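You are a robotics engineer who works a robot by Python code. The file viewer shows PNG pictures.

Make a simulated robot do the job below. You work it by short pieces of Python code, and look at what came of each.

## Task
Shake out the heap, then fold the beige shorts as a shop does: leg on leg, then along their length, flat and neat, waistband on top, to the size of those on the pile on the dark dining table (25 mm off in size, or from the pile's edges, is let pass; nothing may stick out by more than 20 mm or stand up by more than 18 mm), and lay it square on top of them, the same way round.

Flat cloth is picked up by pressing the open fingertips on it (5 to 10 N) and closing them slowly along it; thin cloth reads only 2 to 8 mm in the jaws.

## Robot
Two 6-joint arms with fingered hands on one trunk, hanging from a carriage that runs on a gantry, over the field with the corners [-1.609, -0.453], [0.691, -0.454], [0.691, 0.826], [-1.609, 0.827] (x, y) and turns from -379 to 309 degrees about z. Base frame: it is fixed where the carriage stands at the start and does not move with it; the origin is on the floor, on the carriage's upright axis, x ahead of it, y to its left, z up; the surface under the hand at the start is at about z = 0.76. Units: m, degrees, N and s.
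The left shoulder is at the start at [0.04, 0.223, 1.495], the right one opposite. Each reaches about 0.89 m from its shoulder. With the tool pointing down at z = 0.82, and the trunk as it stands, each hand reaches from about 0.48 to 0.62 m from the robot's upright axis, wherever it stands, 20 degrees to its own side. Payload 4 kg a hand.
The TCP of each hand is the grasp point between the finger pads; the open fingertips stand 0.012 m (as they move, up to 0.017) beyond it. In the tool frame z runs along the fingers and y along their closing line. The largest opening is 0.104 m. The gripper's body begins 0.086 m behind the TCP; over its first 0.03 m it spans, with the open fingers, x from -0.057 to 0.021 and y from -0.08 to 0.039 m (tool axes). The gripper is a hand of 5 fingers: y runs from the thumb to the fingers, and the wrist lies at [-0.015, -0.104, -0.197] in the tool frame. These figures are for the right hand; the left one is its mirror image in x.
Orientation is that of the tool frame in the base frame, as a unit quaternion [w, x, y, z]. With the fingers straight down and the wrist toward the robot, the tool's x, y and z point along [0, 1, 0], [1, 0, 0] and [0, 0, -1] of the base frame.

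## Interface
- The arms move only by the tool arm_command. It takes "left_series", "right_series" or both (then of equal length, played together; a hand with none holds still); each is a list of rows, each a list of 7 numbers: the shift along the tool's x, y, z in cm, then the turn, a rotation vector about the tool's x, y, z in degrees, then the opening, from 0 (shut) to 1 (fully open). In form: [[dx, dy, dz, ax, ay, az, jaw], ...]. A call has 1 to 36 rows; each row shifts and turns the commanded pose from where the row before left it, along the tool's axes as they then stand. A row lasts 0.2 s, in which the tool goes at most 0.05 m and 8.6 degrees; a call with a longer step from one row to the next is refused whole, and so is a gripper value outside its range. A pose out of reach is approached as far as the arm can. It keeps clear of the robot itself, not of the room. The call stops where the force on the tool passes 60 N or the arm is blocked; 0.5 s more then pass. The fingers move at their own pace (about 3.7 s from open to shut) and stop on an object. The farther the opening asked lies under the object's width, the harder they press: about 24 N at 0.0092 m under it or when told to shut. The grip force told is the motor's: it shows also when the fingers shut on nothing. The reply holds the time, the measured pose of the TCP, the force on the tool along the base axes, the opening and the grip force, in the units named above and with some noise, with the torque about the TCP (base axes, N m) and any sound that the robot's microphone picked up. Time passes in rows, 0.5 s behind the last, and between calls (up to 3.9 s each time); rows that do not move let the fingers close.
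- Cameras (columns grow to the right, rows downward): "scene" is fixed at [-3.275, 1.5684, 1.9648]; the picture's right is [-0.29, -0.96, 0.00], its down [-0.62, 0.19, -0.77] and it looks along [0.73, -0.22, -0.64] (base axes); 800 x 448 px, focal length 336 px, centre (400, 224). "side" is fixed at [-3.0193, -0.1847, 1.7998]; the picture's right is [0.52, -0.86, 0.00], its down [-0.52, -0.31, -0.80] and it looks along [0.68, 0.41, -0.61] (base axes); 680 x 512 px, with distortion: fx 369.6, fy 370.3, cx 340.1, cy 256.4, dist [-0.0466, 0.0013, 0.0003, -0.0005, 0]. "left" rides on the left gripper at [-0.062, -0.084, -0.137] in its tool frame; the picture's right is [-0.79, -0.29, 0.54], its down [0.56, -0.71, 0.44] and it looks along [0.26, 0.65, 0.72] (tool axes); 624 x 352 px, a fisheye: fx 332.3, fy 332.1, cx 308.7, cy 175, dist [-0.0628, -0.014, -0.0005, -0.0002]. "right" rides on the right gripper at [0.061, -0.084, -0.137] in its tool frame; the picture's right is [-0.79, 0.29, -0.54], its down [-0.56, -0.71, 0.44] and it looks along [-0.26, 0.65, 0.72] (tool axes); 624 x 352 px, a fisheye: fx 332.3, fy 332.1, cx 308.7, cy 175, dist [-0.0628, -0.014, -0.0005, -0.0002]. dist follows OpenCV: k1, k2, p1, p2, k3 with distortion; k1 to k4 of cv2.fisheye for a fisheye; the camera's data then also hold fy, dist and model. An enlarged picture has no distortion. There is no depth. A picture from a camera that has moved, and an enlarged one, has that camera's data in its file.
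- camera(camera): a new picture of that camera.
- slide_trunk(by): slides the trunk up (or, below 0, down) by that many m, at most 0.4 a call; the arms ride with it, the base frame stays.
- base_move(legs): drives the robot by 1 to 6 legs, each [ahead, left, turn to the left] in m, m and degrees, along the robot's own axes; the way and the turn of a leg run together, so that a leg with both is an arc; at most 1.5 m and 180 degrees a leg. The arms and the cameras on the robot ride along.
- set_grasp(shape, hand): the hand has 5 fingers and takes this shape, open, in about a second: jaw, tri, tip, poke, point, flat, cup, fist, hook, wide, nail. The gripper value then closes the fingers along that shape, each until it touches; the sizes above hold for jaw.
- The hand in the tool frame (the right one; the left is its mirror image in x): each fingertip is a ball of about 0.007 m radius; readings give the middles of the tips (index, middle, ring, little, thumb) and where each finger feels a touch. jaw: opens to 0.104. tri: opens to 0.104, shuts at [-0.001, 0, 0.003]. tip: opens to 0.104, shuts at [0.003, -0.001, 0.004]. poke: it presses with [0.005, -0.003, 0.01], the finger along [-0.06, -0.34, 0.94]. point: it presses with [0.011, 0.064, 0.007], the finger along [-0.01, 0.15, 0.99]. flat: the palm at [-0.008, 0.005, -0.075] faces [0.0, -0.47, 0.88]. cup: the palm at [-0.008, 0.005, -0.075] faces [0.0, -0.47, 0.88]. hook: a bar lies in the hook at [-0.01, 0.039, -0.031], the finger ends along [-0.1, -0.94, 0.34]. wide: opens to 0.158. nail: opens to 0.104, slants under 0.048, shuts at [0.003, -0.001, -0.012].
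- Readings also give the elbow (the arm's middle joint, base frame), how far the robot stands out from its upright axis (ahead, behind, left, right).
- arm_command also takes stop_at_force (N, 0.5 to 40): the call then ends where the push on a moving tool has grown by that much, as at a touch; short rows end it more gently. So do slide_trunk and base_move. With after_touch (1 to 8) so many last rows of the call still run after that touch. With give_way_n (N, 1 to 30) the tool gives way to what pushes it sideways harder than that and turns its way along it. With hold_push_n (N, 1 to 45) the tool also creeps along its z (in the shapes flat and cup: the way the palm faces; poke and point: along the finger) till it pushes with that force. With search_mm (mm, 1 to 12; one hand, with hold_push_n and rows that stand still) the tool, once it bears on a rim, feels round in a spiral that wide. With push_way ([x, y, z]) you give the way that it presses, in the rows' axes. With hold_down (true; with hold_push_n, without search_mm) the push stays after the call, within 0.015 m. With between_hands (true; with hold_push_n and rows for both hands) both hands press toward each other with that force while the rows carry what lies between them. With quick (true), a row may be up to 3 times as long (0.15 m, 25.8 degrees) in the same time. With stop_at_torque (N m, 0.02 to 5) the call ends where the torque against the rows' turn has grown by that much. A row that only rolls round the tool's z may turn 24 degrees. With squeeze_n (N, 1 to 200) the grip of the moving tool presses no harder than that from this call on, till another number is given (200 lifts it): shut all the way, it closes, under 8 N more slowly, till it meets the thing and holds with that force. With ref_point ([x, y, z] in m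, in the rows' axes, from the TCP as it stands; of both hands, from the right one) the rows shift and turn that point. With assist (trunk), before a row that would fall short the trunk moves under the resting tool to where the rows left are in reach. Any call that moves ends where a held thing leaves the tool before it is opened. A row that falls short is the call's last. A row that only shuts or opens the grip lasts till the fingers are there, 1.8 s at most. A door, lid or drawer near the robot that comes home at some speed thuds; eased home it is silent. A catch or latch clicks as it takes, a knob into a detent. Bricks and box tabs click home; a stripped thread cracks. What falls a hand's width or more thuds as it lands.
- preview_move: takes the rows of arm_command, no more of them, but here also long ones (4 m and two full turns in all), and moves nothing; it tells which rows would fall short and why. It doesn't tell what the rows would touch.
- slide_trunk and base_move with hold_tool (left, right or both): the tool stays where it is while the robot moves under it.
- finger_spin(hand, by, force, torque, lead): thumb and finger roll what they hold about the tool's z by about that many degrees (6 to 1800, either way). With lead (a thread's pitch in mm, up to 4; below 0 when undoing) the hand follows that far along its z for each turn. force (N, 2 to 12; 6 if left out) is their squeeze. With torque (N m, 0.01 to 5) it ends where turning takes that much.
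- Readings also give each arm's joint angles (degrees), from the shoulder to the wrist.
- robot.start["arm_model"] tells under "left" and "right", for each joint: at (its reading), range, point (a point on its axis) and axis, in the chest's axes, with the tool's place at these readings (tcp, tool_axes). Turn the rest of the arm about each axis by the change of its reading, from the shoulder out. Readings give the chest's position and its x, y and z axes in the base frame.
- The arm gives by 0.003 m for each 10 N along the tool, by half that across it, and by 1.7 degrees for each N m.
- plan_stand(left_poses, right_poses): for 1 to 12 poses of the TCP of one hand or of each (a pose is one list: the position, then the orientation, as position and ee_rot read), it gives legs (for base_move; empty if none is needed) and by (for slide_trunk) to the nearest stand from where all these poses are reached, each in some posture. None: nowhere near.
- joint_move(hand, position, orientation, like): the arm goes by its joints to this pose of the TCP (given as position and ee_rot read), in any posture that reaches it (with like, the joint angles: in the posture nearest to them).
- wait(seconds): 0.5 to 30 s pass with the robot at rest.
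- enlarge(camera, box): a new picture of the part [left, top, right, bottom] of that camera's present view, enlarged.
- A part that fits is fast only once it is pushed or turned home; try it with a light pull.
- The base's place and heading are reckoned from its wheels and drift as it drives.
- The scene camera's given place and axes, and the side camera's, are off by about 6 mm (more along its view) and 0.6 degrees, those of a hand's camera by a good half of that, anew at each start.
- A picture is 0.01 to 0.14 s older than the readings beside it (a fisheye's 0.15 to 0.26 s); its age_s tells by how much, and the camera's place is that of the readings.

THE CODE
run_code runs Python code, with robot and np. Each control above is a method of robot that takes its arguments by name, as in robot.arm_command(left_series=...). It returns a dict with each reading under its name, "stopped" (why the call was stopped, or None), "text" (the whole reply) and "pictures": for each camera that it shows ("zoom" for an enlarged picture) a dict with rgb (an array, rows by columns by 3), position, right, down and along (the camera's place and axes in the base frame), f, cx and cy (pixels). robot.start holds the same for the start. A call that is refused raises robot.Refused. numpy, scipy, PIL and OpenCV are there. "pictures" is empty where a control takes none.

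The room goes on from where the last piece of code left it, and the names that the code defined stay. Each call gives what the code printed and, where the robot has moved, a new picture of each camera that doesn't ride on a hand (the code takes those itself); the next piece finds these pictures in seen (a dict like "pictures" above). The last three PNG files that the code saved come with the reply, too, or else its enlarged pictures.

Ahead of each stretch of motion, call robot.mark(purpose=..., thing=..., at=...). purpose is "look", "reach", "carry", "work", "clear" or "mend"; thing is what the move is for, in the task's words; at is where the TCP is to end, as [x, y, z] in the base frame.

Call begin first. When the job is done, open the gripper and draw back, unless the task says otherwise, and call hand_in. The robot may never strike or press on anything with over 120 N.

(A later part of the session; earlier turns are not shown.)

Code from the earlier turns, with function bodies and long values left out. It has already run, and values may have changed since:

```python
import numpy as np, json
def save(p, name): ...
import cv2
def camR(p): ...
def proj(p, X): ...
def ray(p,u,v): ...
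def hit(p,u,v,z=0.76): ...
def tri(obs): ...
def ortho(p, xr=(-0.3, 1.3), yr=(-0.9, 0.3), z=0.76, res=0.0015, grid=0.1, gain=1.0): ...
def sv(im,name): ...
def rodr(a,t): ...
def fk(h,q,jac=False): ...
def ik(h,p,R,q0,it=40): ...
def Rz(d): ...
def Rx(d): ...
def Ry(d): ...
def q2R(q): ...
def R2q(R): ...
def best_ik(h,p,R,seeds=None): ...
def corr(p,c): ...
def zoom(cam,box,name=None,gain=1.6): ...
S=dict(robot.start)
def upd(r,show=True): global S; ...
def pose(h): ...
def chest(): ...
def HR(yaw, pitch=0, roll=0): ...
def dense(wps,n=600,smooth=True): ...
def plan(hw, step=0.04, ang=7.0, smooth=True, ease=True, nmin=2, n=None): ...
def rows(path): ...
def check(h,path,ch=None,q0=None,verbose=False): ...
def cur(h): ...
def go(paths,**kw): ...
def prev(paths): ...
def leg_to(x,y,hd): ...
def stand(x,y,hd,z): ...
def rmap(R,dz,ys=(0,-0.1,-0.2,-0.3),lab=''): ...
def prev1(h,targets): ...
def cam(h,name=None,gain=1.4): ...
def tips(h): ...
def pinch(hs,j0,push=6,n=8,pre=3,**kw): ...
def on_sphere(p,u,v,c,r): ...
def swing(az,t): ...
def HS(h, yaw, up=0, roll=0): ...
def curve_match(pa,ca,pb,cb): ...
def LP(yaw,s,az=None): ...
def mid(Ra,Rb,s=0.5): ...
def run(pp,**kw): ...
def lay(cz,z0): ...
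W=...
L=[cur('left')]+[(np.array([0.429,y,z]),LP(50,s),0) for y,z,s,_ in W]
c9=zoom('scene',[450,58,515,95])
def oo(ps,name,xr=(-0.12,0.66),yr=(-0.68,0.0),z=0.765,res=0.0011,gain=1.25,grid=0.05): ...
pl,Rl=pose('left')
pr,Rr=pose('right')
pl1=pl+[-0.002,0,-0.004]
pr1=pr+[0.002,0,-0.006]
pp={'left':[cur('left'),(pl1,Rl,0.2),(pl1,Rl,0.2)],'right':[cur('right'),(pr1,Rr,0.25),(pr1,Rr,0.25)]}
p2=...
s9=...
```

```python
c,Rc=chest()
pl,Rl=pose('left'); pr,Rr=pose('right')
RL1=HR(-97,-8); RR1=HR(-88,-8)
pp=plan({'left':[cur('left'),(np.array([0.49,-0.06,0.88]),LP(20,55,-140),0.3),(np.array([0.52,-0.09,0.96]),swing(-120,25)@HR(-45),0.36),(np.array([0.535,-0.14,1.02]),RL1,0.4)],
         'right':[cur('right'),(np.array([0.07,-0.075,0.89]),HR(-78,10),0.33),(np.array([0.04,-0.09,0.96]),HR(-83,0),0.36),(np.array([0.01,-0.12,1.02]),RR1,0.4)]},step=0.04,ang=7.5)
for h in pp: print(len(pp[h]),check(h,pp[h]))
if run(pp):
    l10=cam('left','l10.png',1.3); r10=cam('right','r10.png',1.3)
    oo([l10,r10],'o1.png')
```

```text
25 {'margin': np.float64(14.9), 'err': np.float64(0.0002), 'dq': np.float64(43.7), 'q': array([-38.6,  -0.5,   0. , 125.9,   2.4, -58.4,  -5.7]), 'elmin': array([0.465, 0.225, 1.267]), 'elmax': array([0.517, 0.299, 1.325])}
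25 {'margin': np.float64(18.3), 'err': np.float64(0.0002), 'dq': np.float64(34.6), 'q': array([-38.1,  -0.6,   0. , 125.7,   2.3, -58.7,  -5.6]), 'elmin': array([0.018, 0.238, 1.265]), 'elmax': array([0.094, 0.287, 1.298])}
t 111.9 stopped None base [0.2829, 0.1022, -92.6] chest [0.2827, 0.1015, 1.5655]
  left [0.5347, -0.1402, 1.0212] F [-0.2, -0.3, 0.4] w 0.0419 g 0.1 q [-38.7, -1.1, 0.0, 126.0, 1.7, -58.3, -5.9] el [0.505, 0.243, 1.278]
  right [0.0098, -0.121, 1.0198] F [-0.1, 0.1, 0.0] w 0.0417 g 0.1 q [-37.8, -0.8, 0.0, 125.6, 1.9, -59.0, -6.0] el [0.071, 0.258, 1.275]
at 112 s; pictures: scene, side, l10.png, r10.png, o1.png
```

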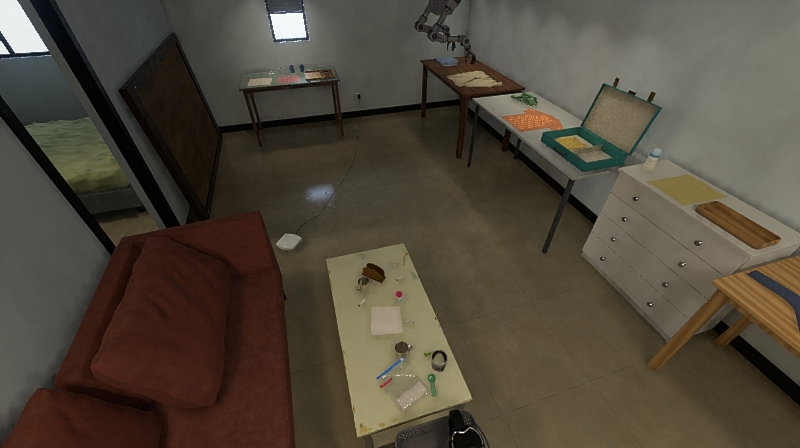

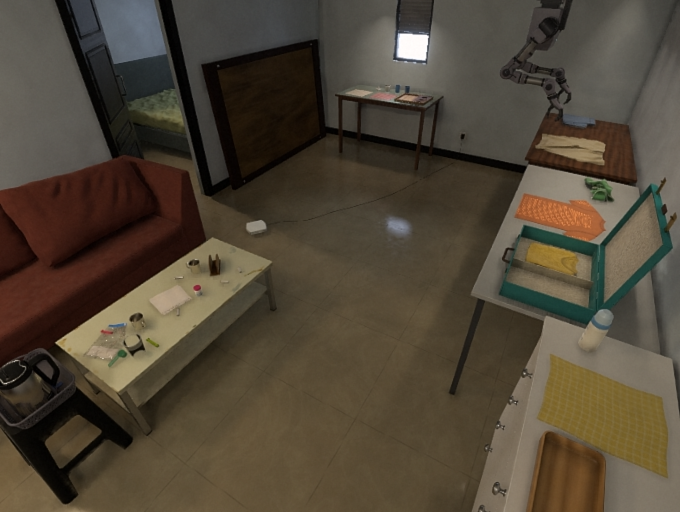

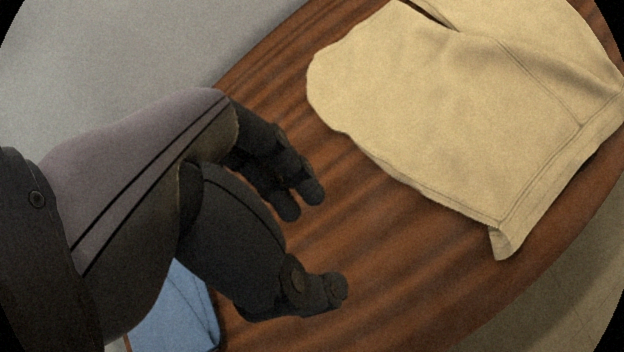

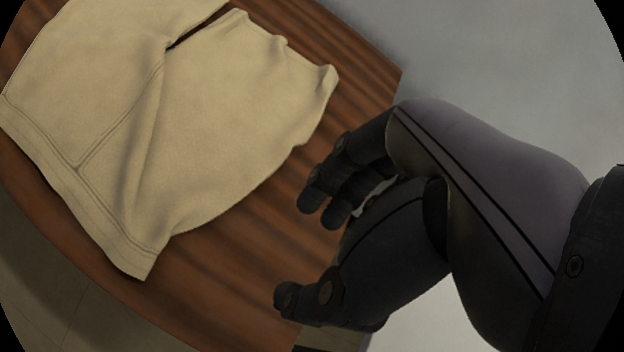

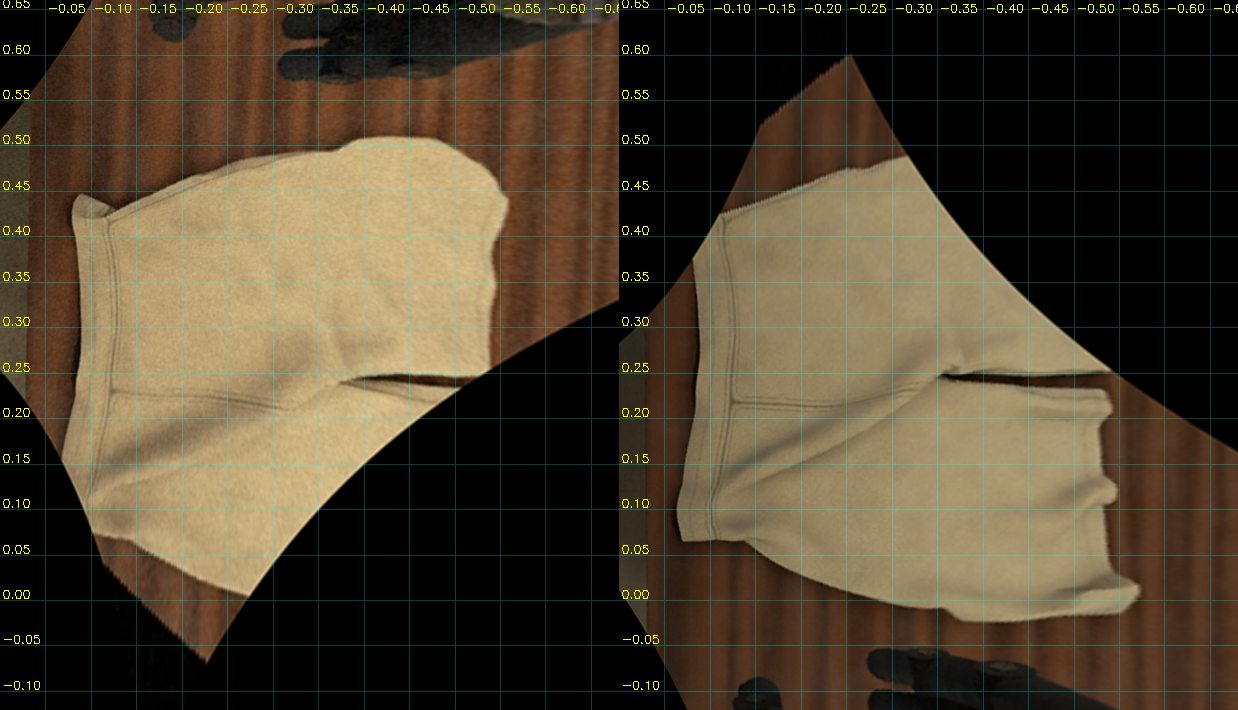

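```python
def top(h,xr,yr,z=0.765,res=0.0008,gain=1.3,grid=0.05,nt=2):
    base=cam(h); H,Wd=base['rgb'].shape[:2]
    xs=np.arange(xr[1],xr[0],-res); ys=np.arange(yr[1],yr[0],-res)
    Y,X=np.meshgrid(ys,xs); P=np.stack([X,Y,np.full_like(X,z)],-1)
    uv=proj(base,P).astype(np.float32)
    out=cv2.remap(np.asarray(base['rgb']).astype(np.uint8),uv[...,0],uv[...,1],cv2.INTER_CUBIC); zs=[]
    for i in range(nt):
        for j in range(nt):
            sl=(slice(i*len(xs)//nt,(i+1)*len(xs)//nt),slice(j*len(ys)//nt,(j+1)*len(ys)//nt))
            u=uv[sl].reshape(-1,2); u=u[(u[:,0]>0)&(u[:,0]<Wd)&(u[:,1]>0)&(u[:,1]<H)]
            if len(u)<50: continue
            b=[max(0,u[:,0].min()-1),max(0,u[:,1].min()-1),min(Wd,u[:,0].max()+1),min(H,u[:,1].max()+1)]
            try: p=zoom(h,b)
            except Exception as e: continue
            zs.append(p); w=proj(p,P[sl]).astype(np.float32); hh,ww=p['rgb'].shape[:2]
            ok=(w[...,0]>0)&(w[...,0]<ww-1)&(w[...,1]>0)&(w[...,1]<hh-1)
            im=cv2.remap(np.asarray(p['rgb']).astype(np.uint8),w[...,0],w[...,1],cv2.INTER_LINEAR)
            out[sl][ok]=im[ok]
    im=np.clip(out*gain,0,255).astype(np.uint8)
    if grid:
        ov=im.copy()
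        for x in np.arange(np.ceil(xr[0]/grid)*grid,xr[1],grid):
            r=int(round((xr[1]-x)/res)); cv2.line(ov,(0,r),(im.shape[1],r),(0,255,255),1)
        for y in np.arange(np.ceil(yr[0]/grid)*grid,yr[1],grid):
            cc=int(round((yr[1]-y)/res)); cv2.line(ov,(cc,0),(cc,im.shape[0]),(0,255,255),1)
        im=cv2.addWeighted(im,0.8,ov,0.2,0)
        for x in np.arange(np.ceil(xr[0]/grid)*grid,xr[1],grid):
            r=int(round((xr[1]-x)/res)); cv2.putText(im,'%.2f'%x,(2,r-2),0,0.4,(255,255,0),1)
        for y in np.arange(np.ceil(yr[0]/grid)*grid,yr[1],grid):
            cc=int(round((yr[1]-y)/res)); cv2.putText(im,'%.2f'%y,(cc+2,12),0,0.4,(255,255,0),1)
    return im
sv(top('left',(-0.08,0.58),(-0.62,-0.02),gain=1.2),'tl.png')
sv(top('right',(-0.08,0.58),(-0.62,-0.02),gain=1.4),'tr.png')
s9=zoom('side',[535,128,612,172],'s9.png',1.3)
```

```text
at 112 s; pictures: tl.png, tr.png, s9.png
```

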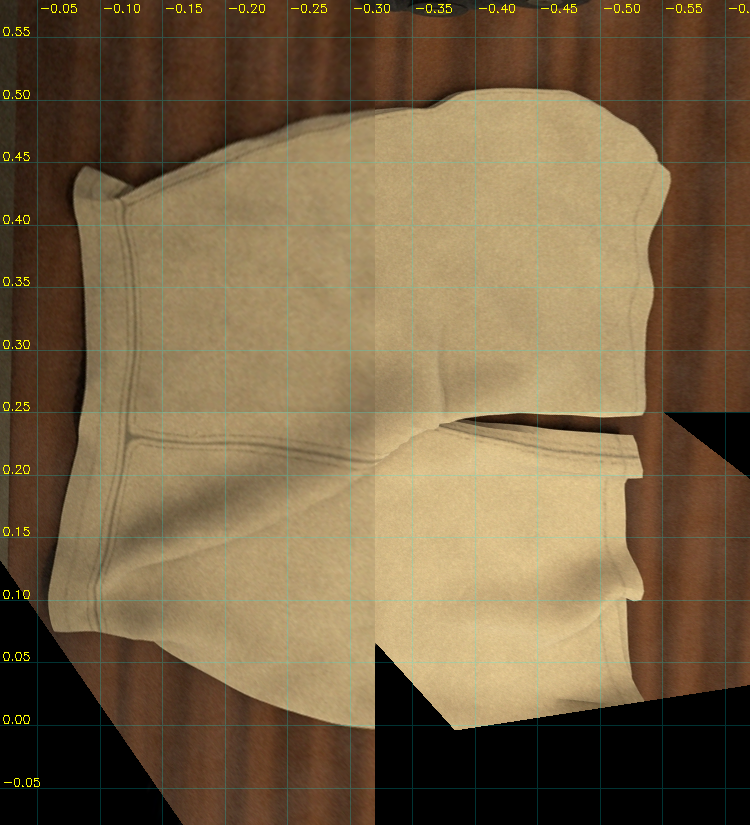

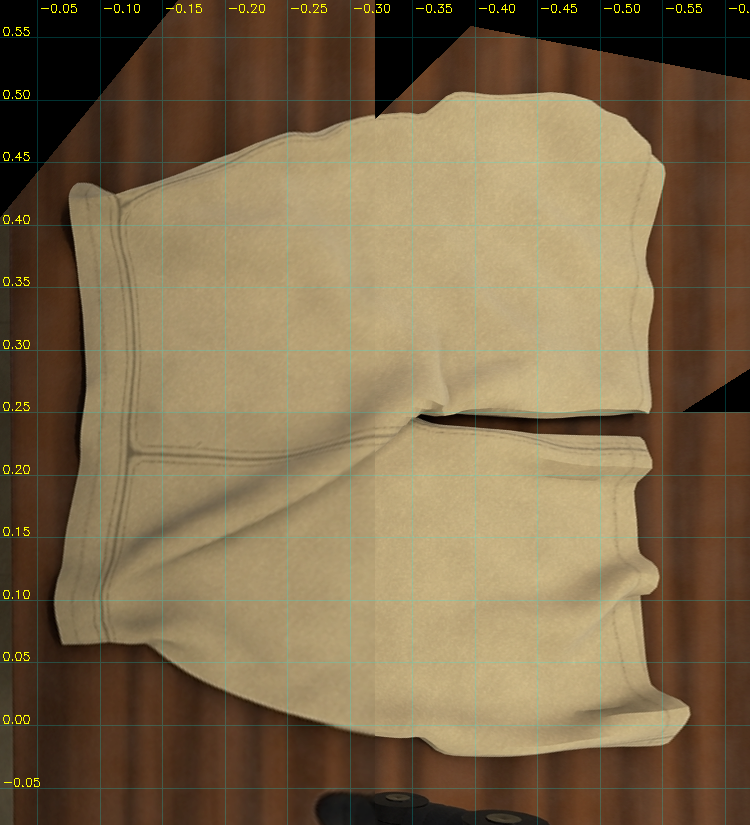

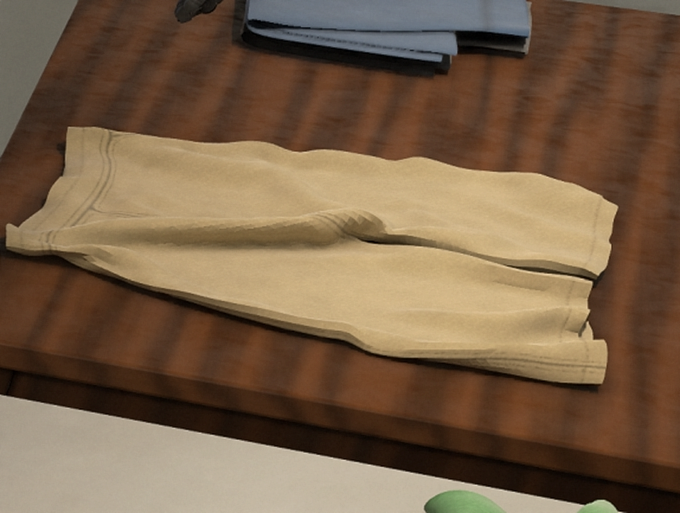

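```python
robot.mark(purpose='reach',thing='outer hem corner of the lower leg of the beige shorts',at=[0.0,-0.515,0.775])
upd(robot.base_move(legs=[leg_to(-0.24,-0.28,0)]))
r11=cam('right','r11.png',1.3); l11=cam('left','l11.png',1.3)
oo([l11,r11],'o1.png')
```

```text
t 116.2 stopped None base [-0.2533, -0.2819, -0.6] chest [-0.2506, -0.2827, 1.5655]
  left [-0.0185, -0.0225, 1.021] F [0.4, -0.1, 0.5] w 0.0419 g 0.1 q [-38.8, -1.1, 0.0, 126.1, 1.8, -58.1, -5.7] el [-0.401, -0.065, 1.278]
  right [-0.0193, -0.5477, 1.02] F [-0.3, -0.3, 0.2] w 0.0417 g 0.2 q [-37.8, -0.8, 0.0, 125.6, 2.0, -59.1, -6.1] el [-0.4, -0.5, 1.275]
at 116 s; pictures: scene, side, r11.png, l11.png, o1.png
```

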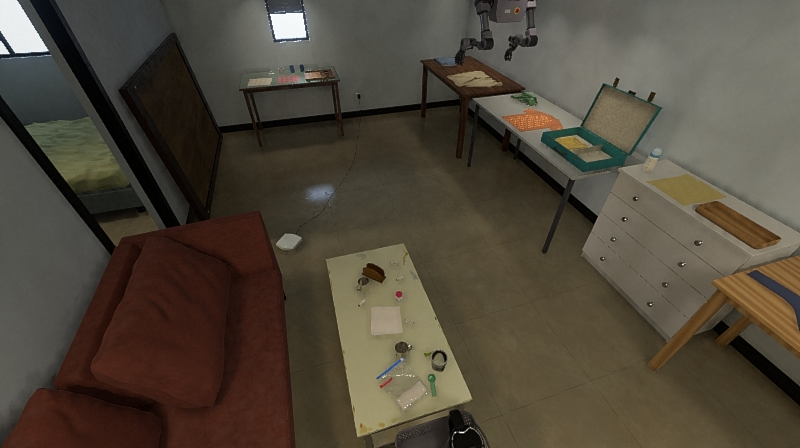

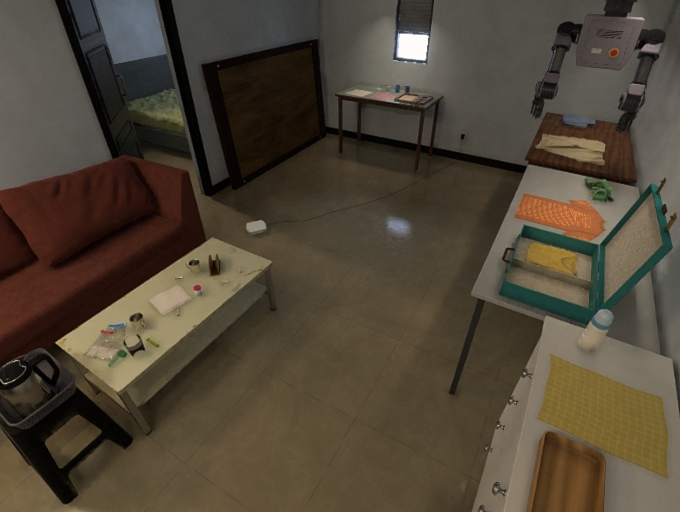

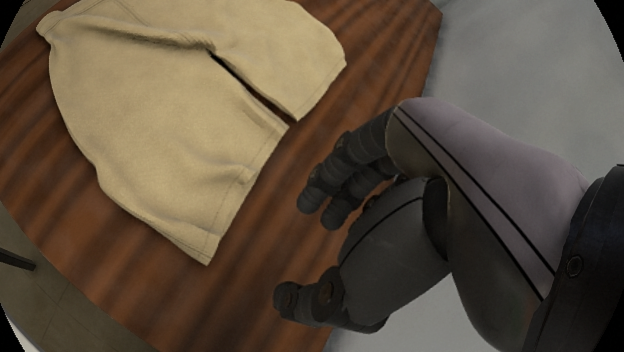

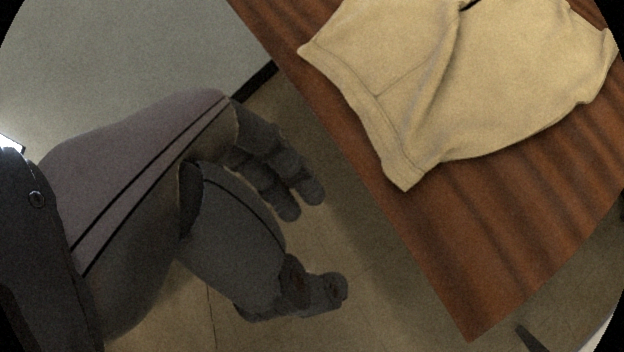

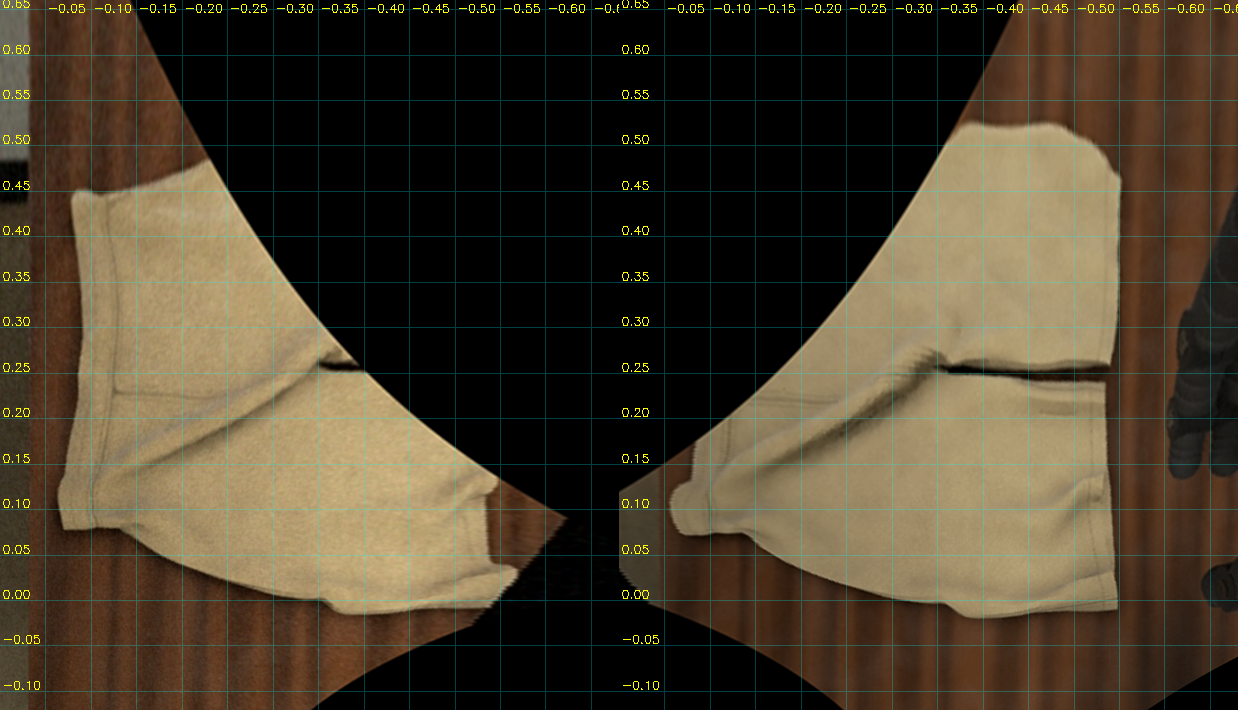

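```python
upd(robot.slide_trunk(by=-0.15))
G=np.array([-0.006,-0.522,0.80]); RG=HR(0,6)
pp=plan({'right':[cur('right'),(G,RG,0.28)]},step=0.025,ang=5)
print(check('right',pp['right']))
if run(pp):
    r12=zoom('right',[150,100,400,352],None)
    def ovl(p,h,z,name,gain=1.4):
        im=np.clip(p['rgb']*gain,0,255).astype(np.uint8).copy()
        for t in tips(h):
            u=proj(p,[t[0],t[1],z]); cv2.circle(im,(int(u[0]),int(u[1])),4,(0,255,0),-1)
        sv(im,name)
    ovl(r12,'right',0.765,'r12.png')
```

```text
t 118.5 stopped None base [-0.2534, -0.282, -0.6] chest [-0.2507, -0.2829, 1.4156]
  left [-0.0187, -0.0228, 0.8713] F [0.0, -0.2, 0.1] w 0.0419 g 0.1 q [-38.8, -1.1, 0.0, 126.1, 1.8, -58.2, -5.7] el [-0.401, -0.065, 1.129]
  right [-0.0193, -0.548, 0.8703] F [-0.2, 0.0, 0.1] w 0.0417 g 0.0 q [-37.8, -0.8, 0.0, 125.7, 1.9, -59.1, -6.0] el [-0.4, -0.5, 1.125]
{'margin': np.float64(16.4), 'err': np.float64(0.0002), 'dq': np.float64(8.1), 'q': array([-38.7,  -6.6,   0. , 107.5,  -1.4, -25.7,  -5.7]), 'elmin': array([-0.405, -0.5  ,  1.125]), 'elmax': array([-0.4  , -0.465,  1.131])}
t 120.2 stopped None base [-0.2534, -0.282, -0.6] chest [-0.2507, -0.2828, 1.4156]
  left [-0.0187, -0.0228, 0.8709] F [0.2, -0.2, -0.1] w 0.0419 g 0.0 q [-38.8, -1.1, 0.0, 126.0, 1.7, -58.1, -5.7] el [-0.401, -0.065, 1.129]
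  right [-0.0065, -0.5217, 0.8002] F [0.2, -0.4, 0.1] w 0.0296 g 0.0 q [-38.7, -6.7, 0.0, 107.6, -1.6, -26.0, -5.7] el [-0.403, -0.464, 1.13]
at 120 s; pictures: scene, side, r12.png
```

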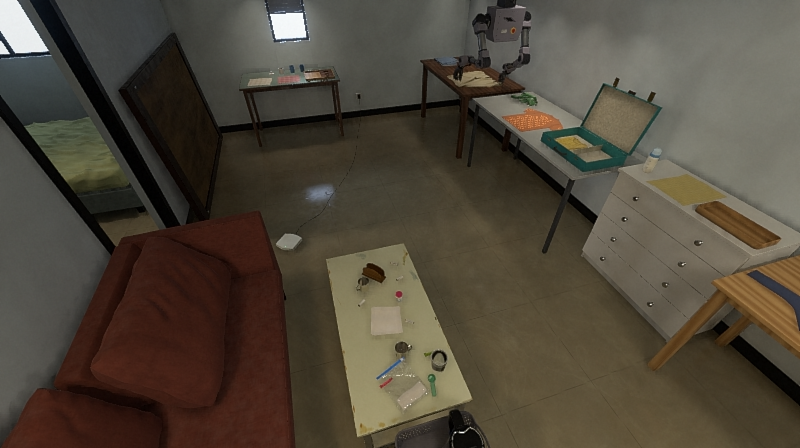

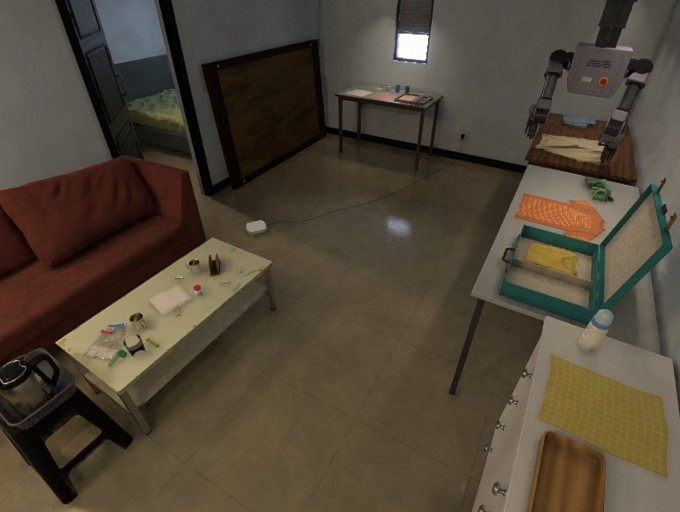

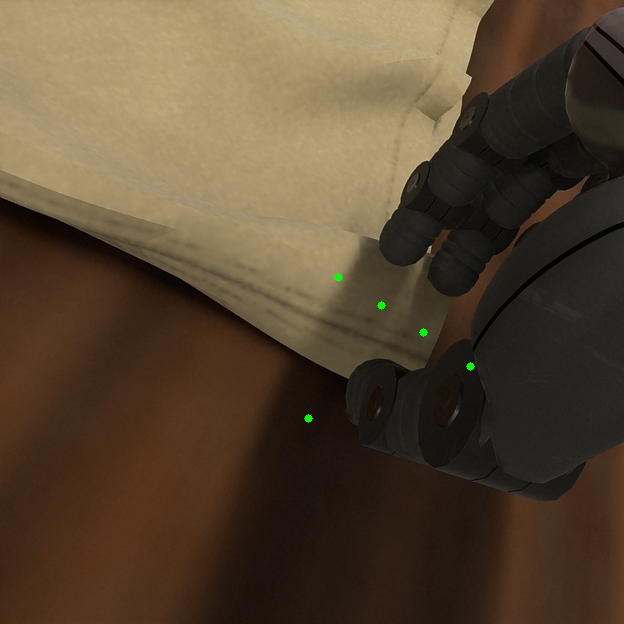

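```python
p,R=pose('right')
pp=plan({'right':[cur('right'),(np.array([-0.004,-0.524,0.762]),R,0.28)]},step=0.005,ease=False)
go(pp,stop_at_force=4)
r=pinch(['right'],0.28,push=5,n=6,pre=2)
r12=zoom('right',[150,100,400,352],'r12.png',1.5)
print(S['right_fingertips'])
```

```text
t 122.0 stopped stopped in row 6 (right hand): the force on the tool changed by as much as was asked; the commanded pose now lies on the row's line, as far along as the tool got base [-0.2534, -0.282, -0.6] chest [-0.2507, -0.2829, 1.4155]
  left [-0.0186, -0.0229, 0.8708] F [0.1, -0.2, -0.1] w 0.0419 g 0.0 q [-38.8, -1.1, 0.0, 126.0, 1.8, -58.1, -5.7] el [-0.401, -0.065, 1.128]
  right [-0.0048, -0.5235, 0.7784] F [0.0, -0.2, 0.3] w 0.0297 g 0.0 q [-36.8, -5.8, 0.0, 102.3, -1.9, -22.7, -4.4] el [-0.393, -0.47, 1.123]
t 124.3 stopped stopped in row 4 (right hand): the held thing left the tool; the commanded pose is now the measured one base [-0.2533, -0.282, -0.6] chest [-0.2504, -0.2829, 1.4156]
  left [-0.0182, -0.0229, 0.8708] F [0.0, -0.2, 0.1] w 0.0419 g 0.0 q [-38.8, -1.1, 0.0, 126.0, 1.8, -58.1, -5.7] el [-0.4011, -0.065, 1.129]
  right [-0.002, -0.5241, 0.7741] F [1.4, -0.2, 5.1] w 0.0197 g 0.0 q [-36.2, -5.6, 0.0, 101.0, -2.0, -21.9, -4.0] el [-0.39, -0.471, 1.121]
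[[0.0062, 0.0195, 0.0038], [-0.0094, 0.0184, 0.0053], [-0.0272, 0.0163, -0.0004], [-0.0463, 0.0183, -0.0119], [-0.0006, -0.0159, 0.0018]]
at 124 s; pictures: scene, side, r12.png
```

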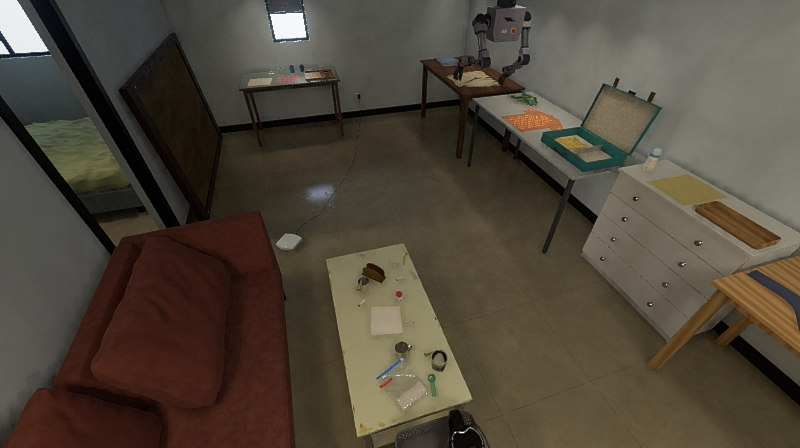

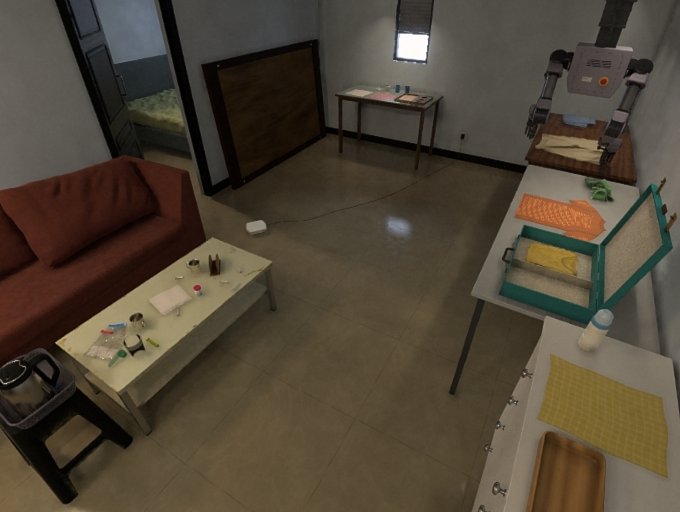

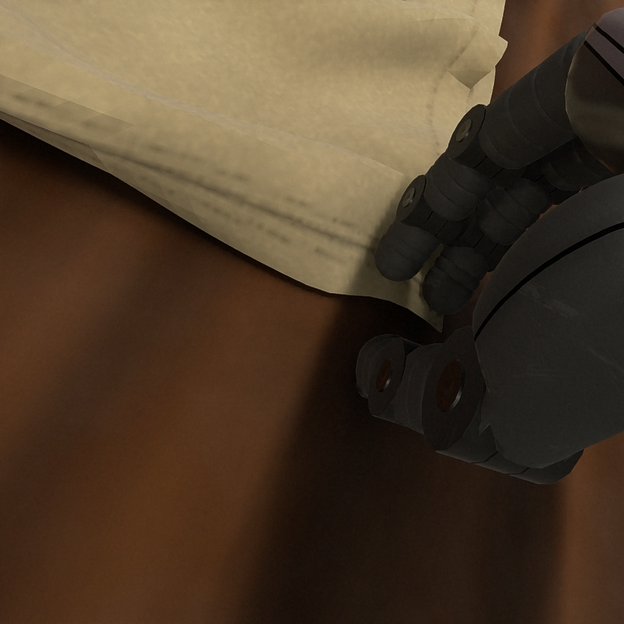

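```python
r=pinch(['right'],0.19,push=5,n=5,pre=0)
r12=zoom('right',[150,100,400,352],'r12.png',1.7)
print(S['right_fingertips'])
```

```text
t 127.7 stopped None base [-0.2534, -0.282, -0.6] chest [-0.2505, -0.283, 1.4156]
  left [-0.0184, -0.023, 0.8709] F [0.3, -0.1, 0.2] w 0.0419 g 0.1 q [-38.8, -1.1, 0.0, 126.0, 1.8, -58.1, -5.7] el [-0.4011, -0.065, 1.129]
  right [-0.0026, -0.524, 0.7737] F [0.6, -0.2, 5.0] w 0.0 g 24.5 q [-36.2, -5.6, 0.0, 100.9, -2.2, -21.8, -4.1] el [-0.39, -0.471, 1.121]
[[0.0061, 0.0045, 0.0045], [-0.0097, 0.0013, 0.0043], [-0.0251, 0.0002, 0.0012], [-0.0429, 0.0014, -0.0115], [-0.0016, -0.0005, 0.0026]]
at 128 s; pictures: scene, side, r12.png
```

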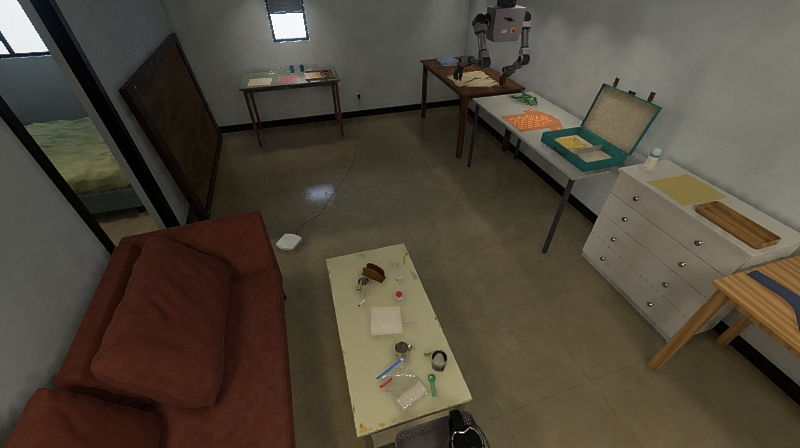

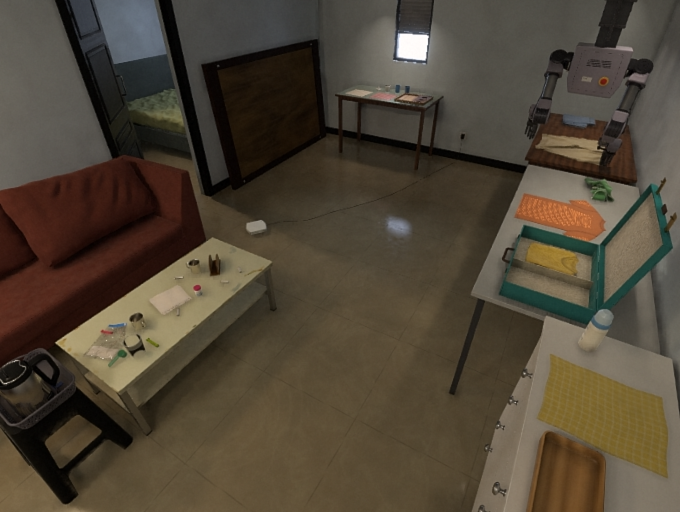

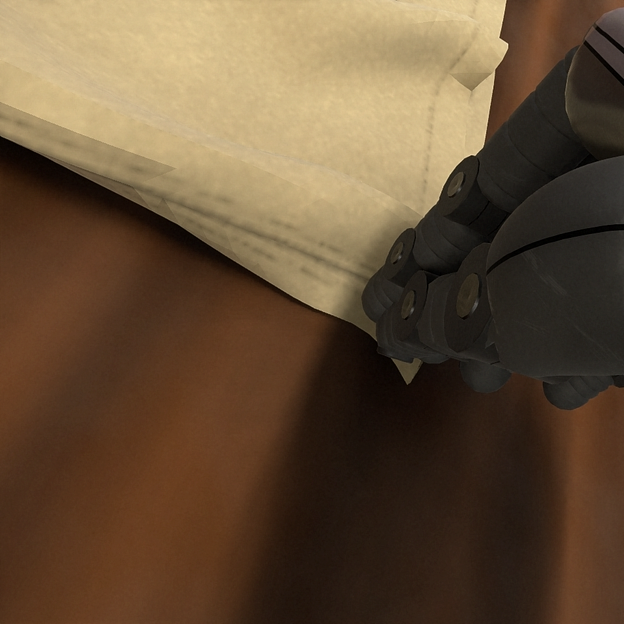

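```python
robot.mark(purpose='work',thing='smooth out the lower leg of the beige shorts',at=[-0.043,-0.527,0.774])
p,R=pose('right')
pp=plan({'right':[cur('right'),(p+[-0.04,-0.003,0],R,0)]},step=0.008)
print(check('right',pp['right']))
run(pp,hold_push_n=4)
r12=zoom('right',[100,20,400,352],'r12.png',1.5)
s9=zoom('side',[535,128,612,172],'s9.png',1.3)
c9=zoom('scene',[440,58,515,98],'c9.png',1.3)
```

```text
{'margin': np.float64(17.3), 'err': np.float64(0.0), 'dq': np.float64(0.9), 'q': array([-41.7,  -5.2,   0. , 102.5,  -0.9, -17.9,  -5. ]), 'elmin': array([-0.418, -0.473,  1.121]), 'elmax': array([-0.39 , -0.471,  1.14 ])}
t 129.7 stopped None base [-0.2534, -0.282, -0.6] chest [-0.2506, -0.2829, 1.4156]
  left [-0.0185, -0.0228, 0.8708] F [0.1, 0.1, 0.3] w 0.0419 g 0.1 q [-38.8, -1.1, 0.0, 126.0, 1.8, -58.1, -5.7] el [-0.401, -0.065, 1.128]
  right [-0.0417, -0.5267, 0.7737] F [2.1, 0.8, 5.1] w 0.0 g 24.0 q [-41.6, -5.2, 0.0, 102.5, -0.7, -17.9, -5.0] el [-0.418, -0.473, 1.139]
at 130 s; pictures: scene, side, r12.png, s9.png, c9.png
```

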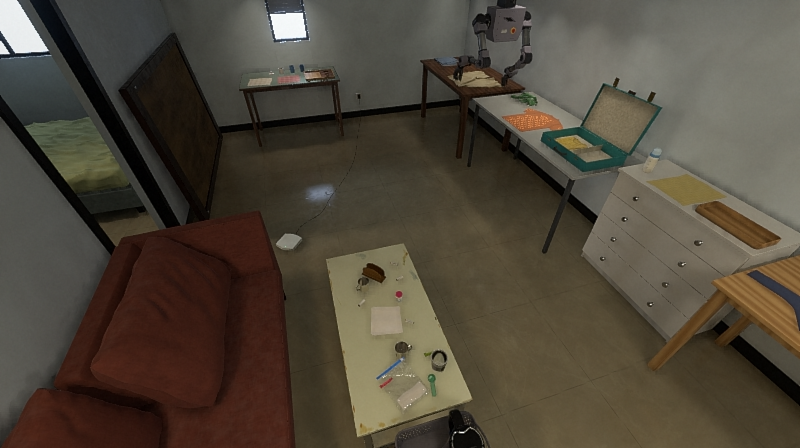

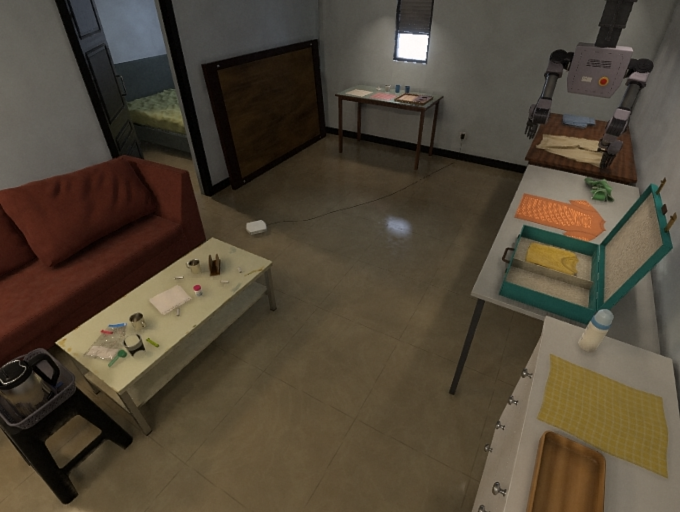

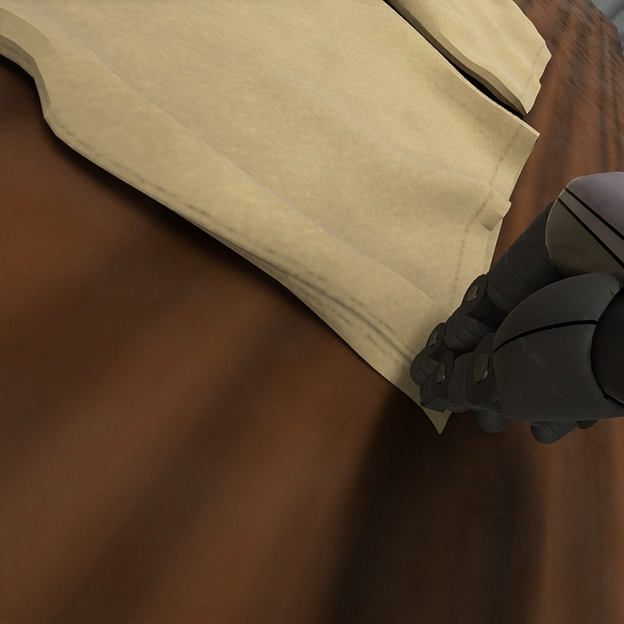

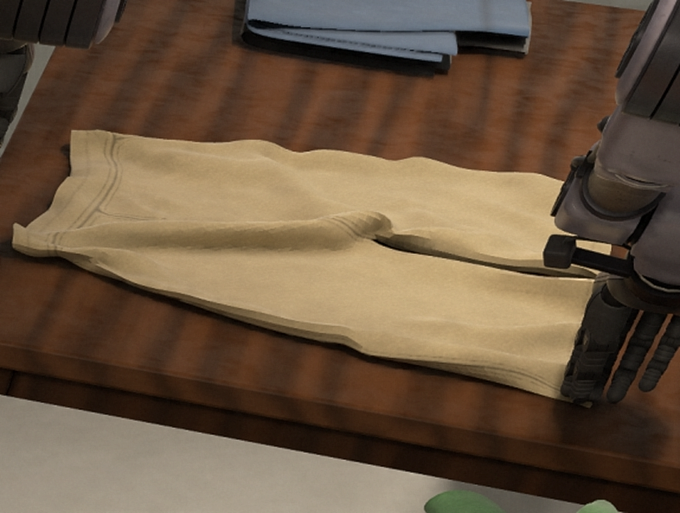

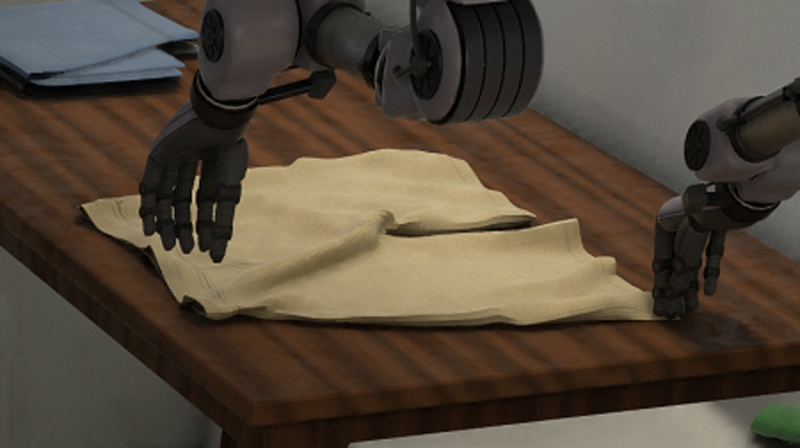

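```python
oo([c9,s9],'o1.png')
sv(top('left',(-0.1,0.56),(-0.62,-0.02),gain=1.3),'tl.png')
sv(top('right',(-0.1,0.56),(-0.62,-0.02),gain=1.4),'tr.png')
```

```text
at 130 s; pictures: o1.png, tl.png, tr.png
```

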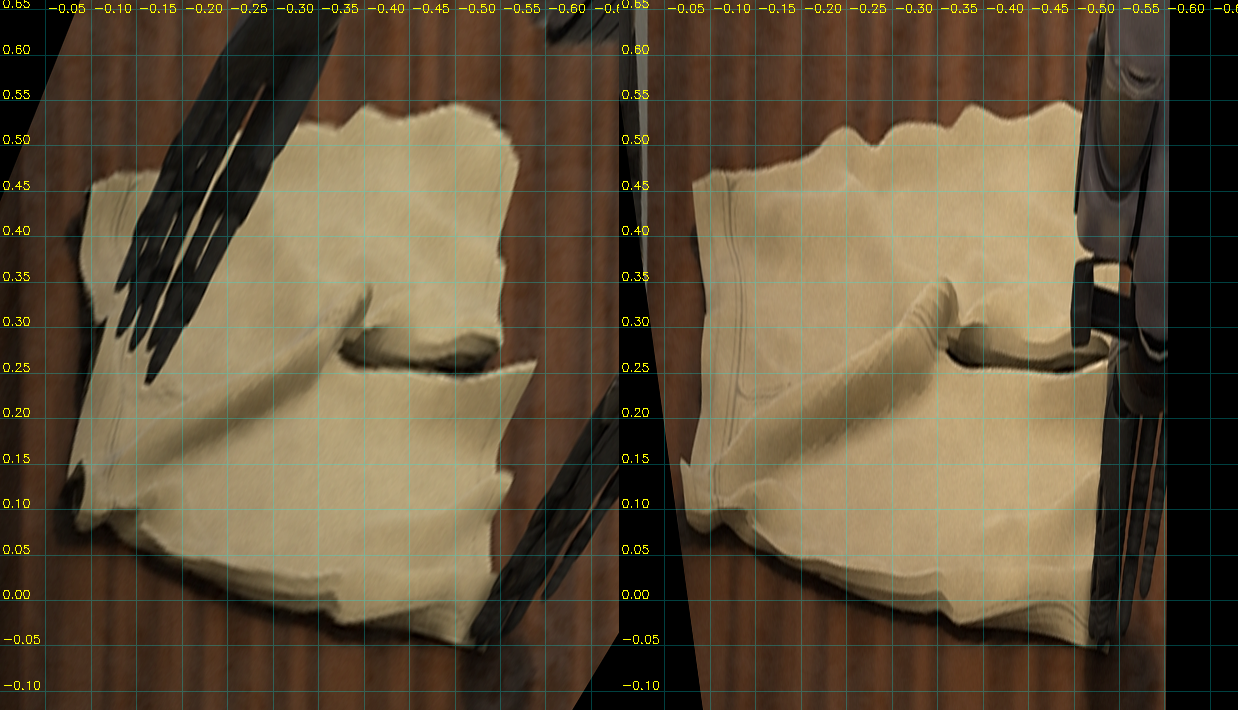

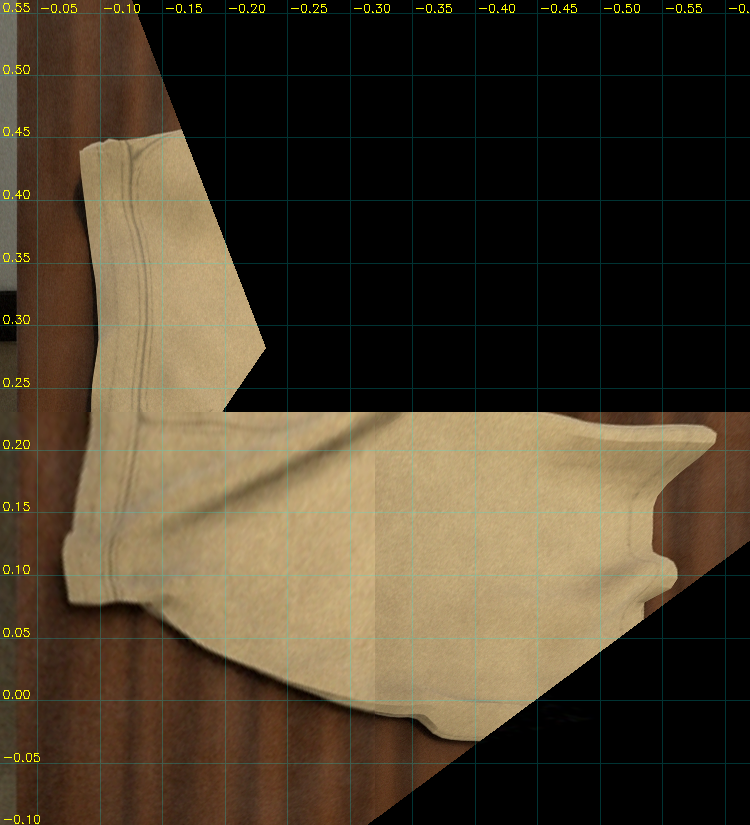

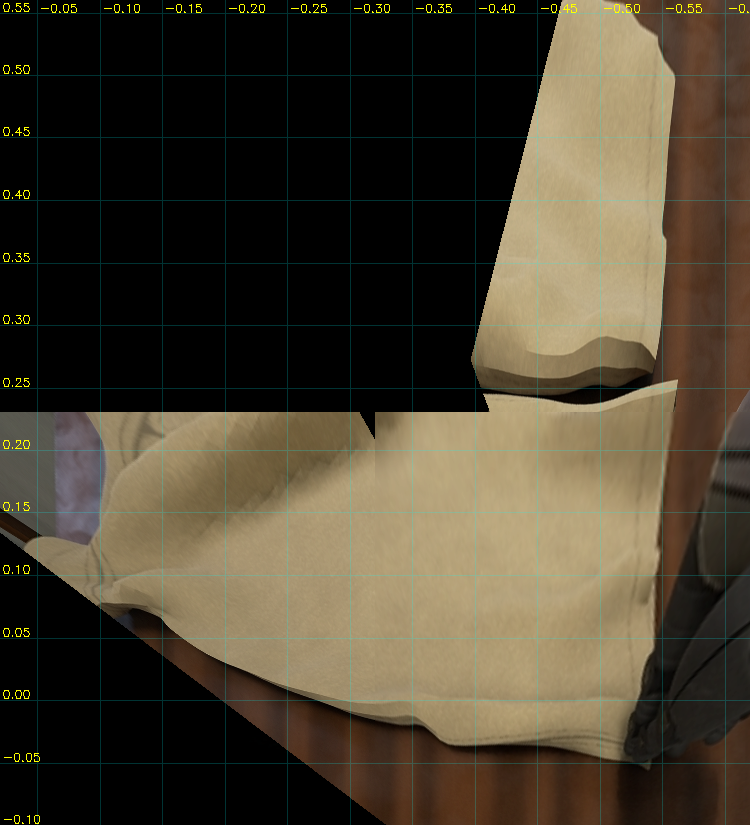

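```python
robot.mark(purpose='reach',thing='side seam of the upper leg of the beige shorts, at waistband and hem',at=[0.49,-0.50,0.78])
p,R=pose('right'); pl,Rl=pose('left')
pp=plan({'right':[cur('right'),(p+[0.002,0,0.035],R,0.03),(np.array([0.08,-0.53,0.86]),HR(4,-2),0.2),(np.array([0.22,-0.515,0.88]),HR(5,-7),0.28)],
         'left':[cur('left'),(pl+[0.01,0,0.0],Rl,0.38),(np.array([0.08,-0.04,0.88]),HR(-5,-8),0.33),(np.array([0.18,-0.06,0.88]),HR(-5,-8),0.28)]},step=0.035)
for h in pp: print(check(h,pp[h]))
if run(pp):
    upd(robot.base_move(legs=[leg_to(0.0,-0.305,0)]))
    sv(top('left',(0.15,0.56),(-0.42,-0.02),gain=1.3,res=0.0005),'tl.png')
    sv(top('right',(0.2,0.6),(-0.62,-0.22),gain=1.4,res=0.0005),'tr.png')
    r13=zoom('right',[130,90,380,340],'r13.png',1.4)
```

```text
{'margin': np.float64(16.9), 'err': np.float64(0.0002), 'dq': np.float64(10.8), 'q': array([  2.5,  -5.9,   0. ,  96.3,  -2.7, -68.9,  -6.5]), 'elmin': array([-0.43 , -0.479,  1.072]), 'elmax': array([-0.167, -0.468,  1.15 ])}
{'margin': np.float64(15.8), 'err': np.float64(0.0001), 'dq': np.float64(4.3), 'q': array([ -4.1,  -7.2,   0. , 103.6,  -4.1, -70.5,  -6.5]), 'elmin': array([-0.401, -0.103,  1.073]), 'elmax': array([-0.203, -0.064,  1.129])}
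t 132.4 stopped None base [-0.2534, -0.282, -0.6] chest [-0.2508, -0.2829, 1.4156]
  left [0.18, -0.0603, 0.8799] F [0.2, 0.2, 0.6] w 0.0315 g 0.0 q [-4.2, -7.5, 0.0, 103.5, -4.6, -70.2, -6.4] el [-0.204, -0.105, 1.073]
  right [0.2182, -0.5151, 0.8769] F [-0.1, -0.1, 0.0] w 0.0259 g 0.1 q [2.3, -5.7, 0.0, 96.0, -2.2, -68.6, -6.6] el [-0.169, -0.473, 1.075]
t 134.5 stopped None base [0.0067, -0.3064, -0.3] chest [0.007, -0.3069, 1.4156]
  left [0.4365, -0.0819, 0.8801] F [0.3, -0.1, 0.4] w 0.0316 g 0.0 q [-4.3, -7.4, 0.0, 103.6, -4.6, -70.1, -6.4] el [0.0519, -0.129, 1.073]
  right [0.4773, -0.5369, 0.8771] F [-0.1, -0.3, 0.2] w 0.0279 g 0.0 q [2.2, -5.7, 0.0, 96.1, -2.2, -68.5, -6.6] el [0.089, -0.496, 1.075]
at 135 s; pictures: scene, side, tl.png, tr.png, r13.png
```

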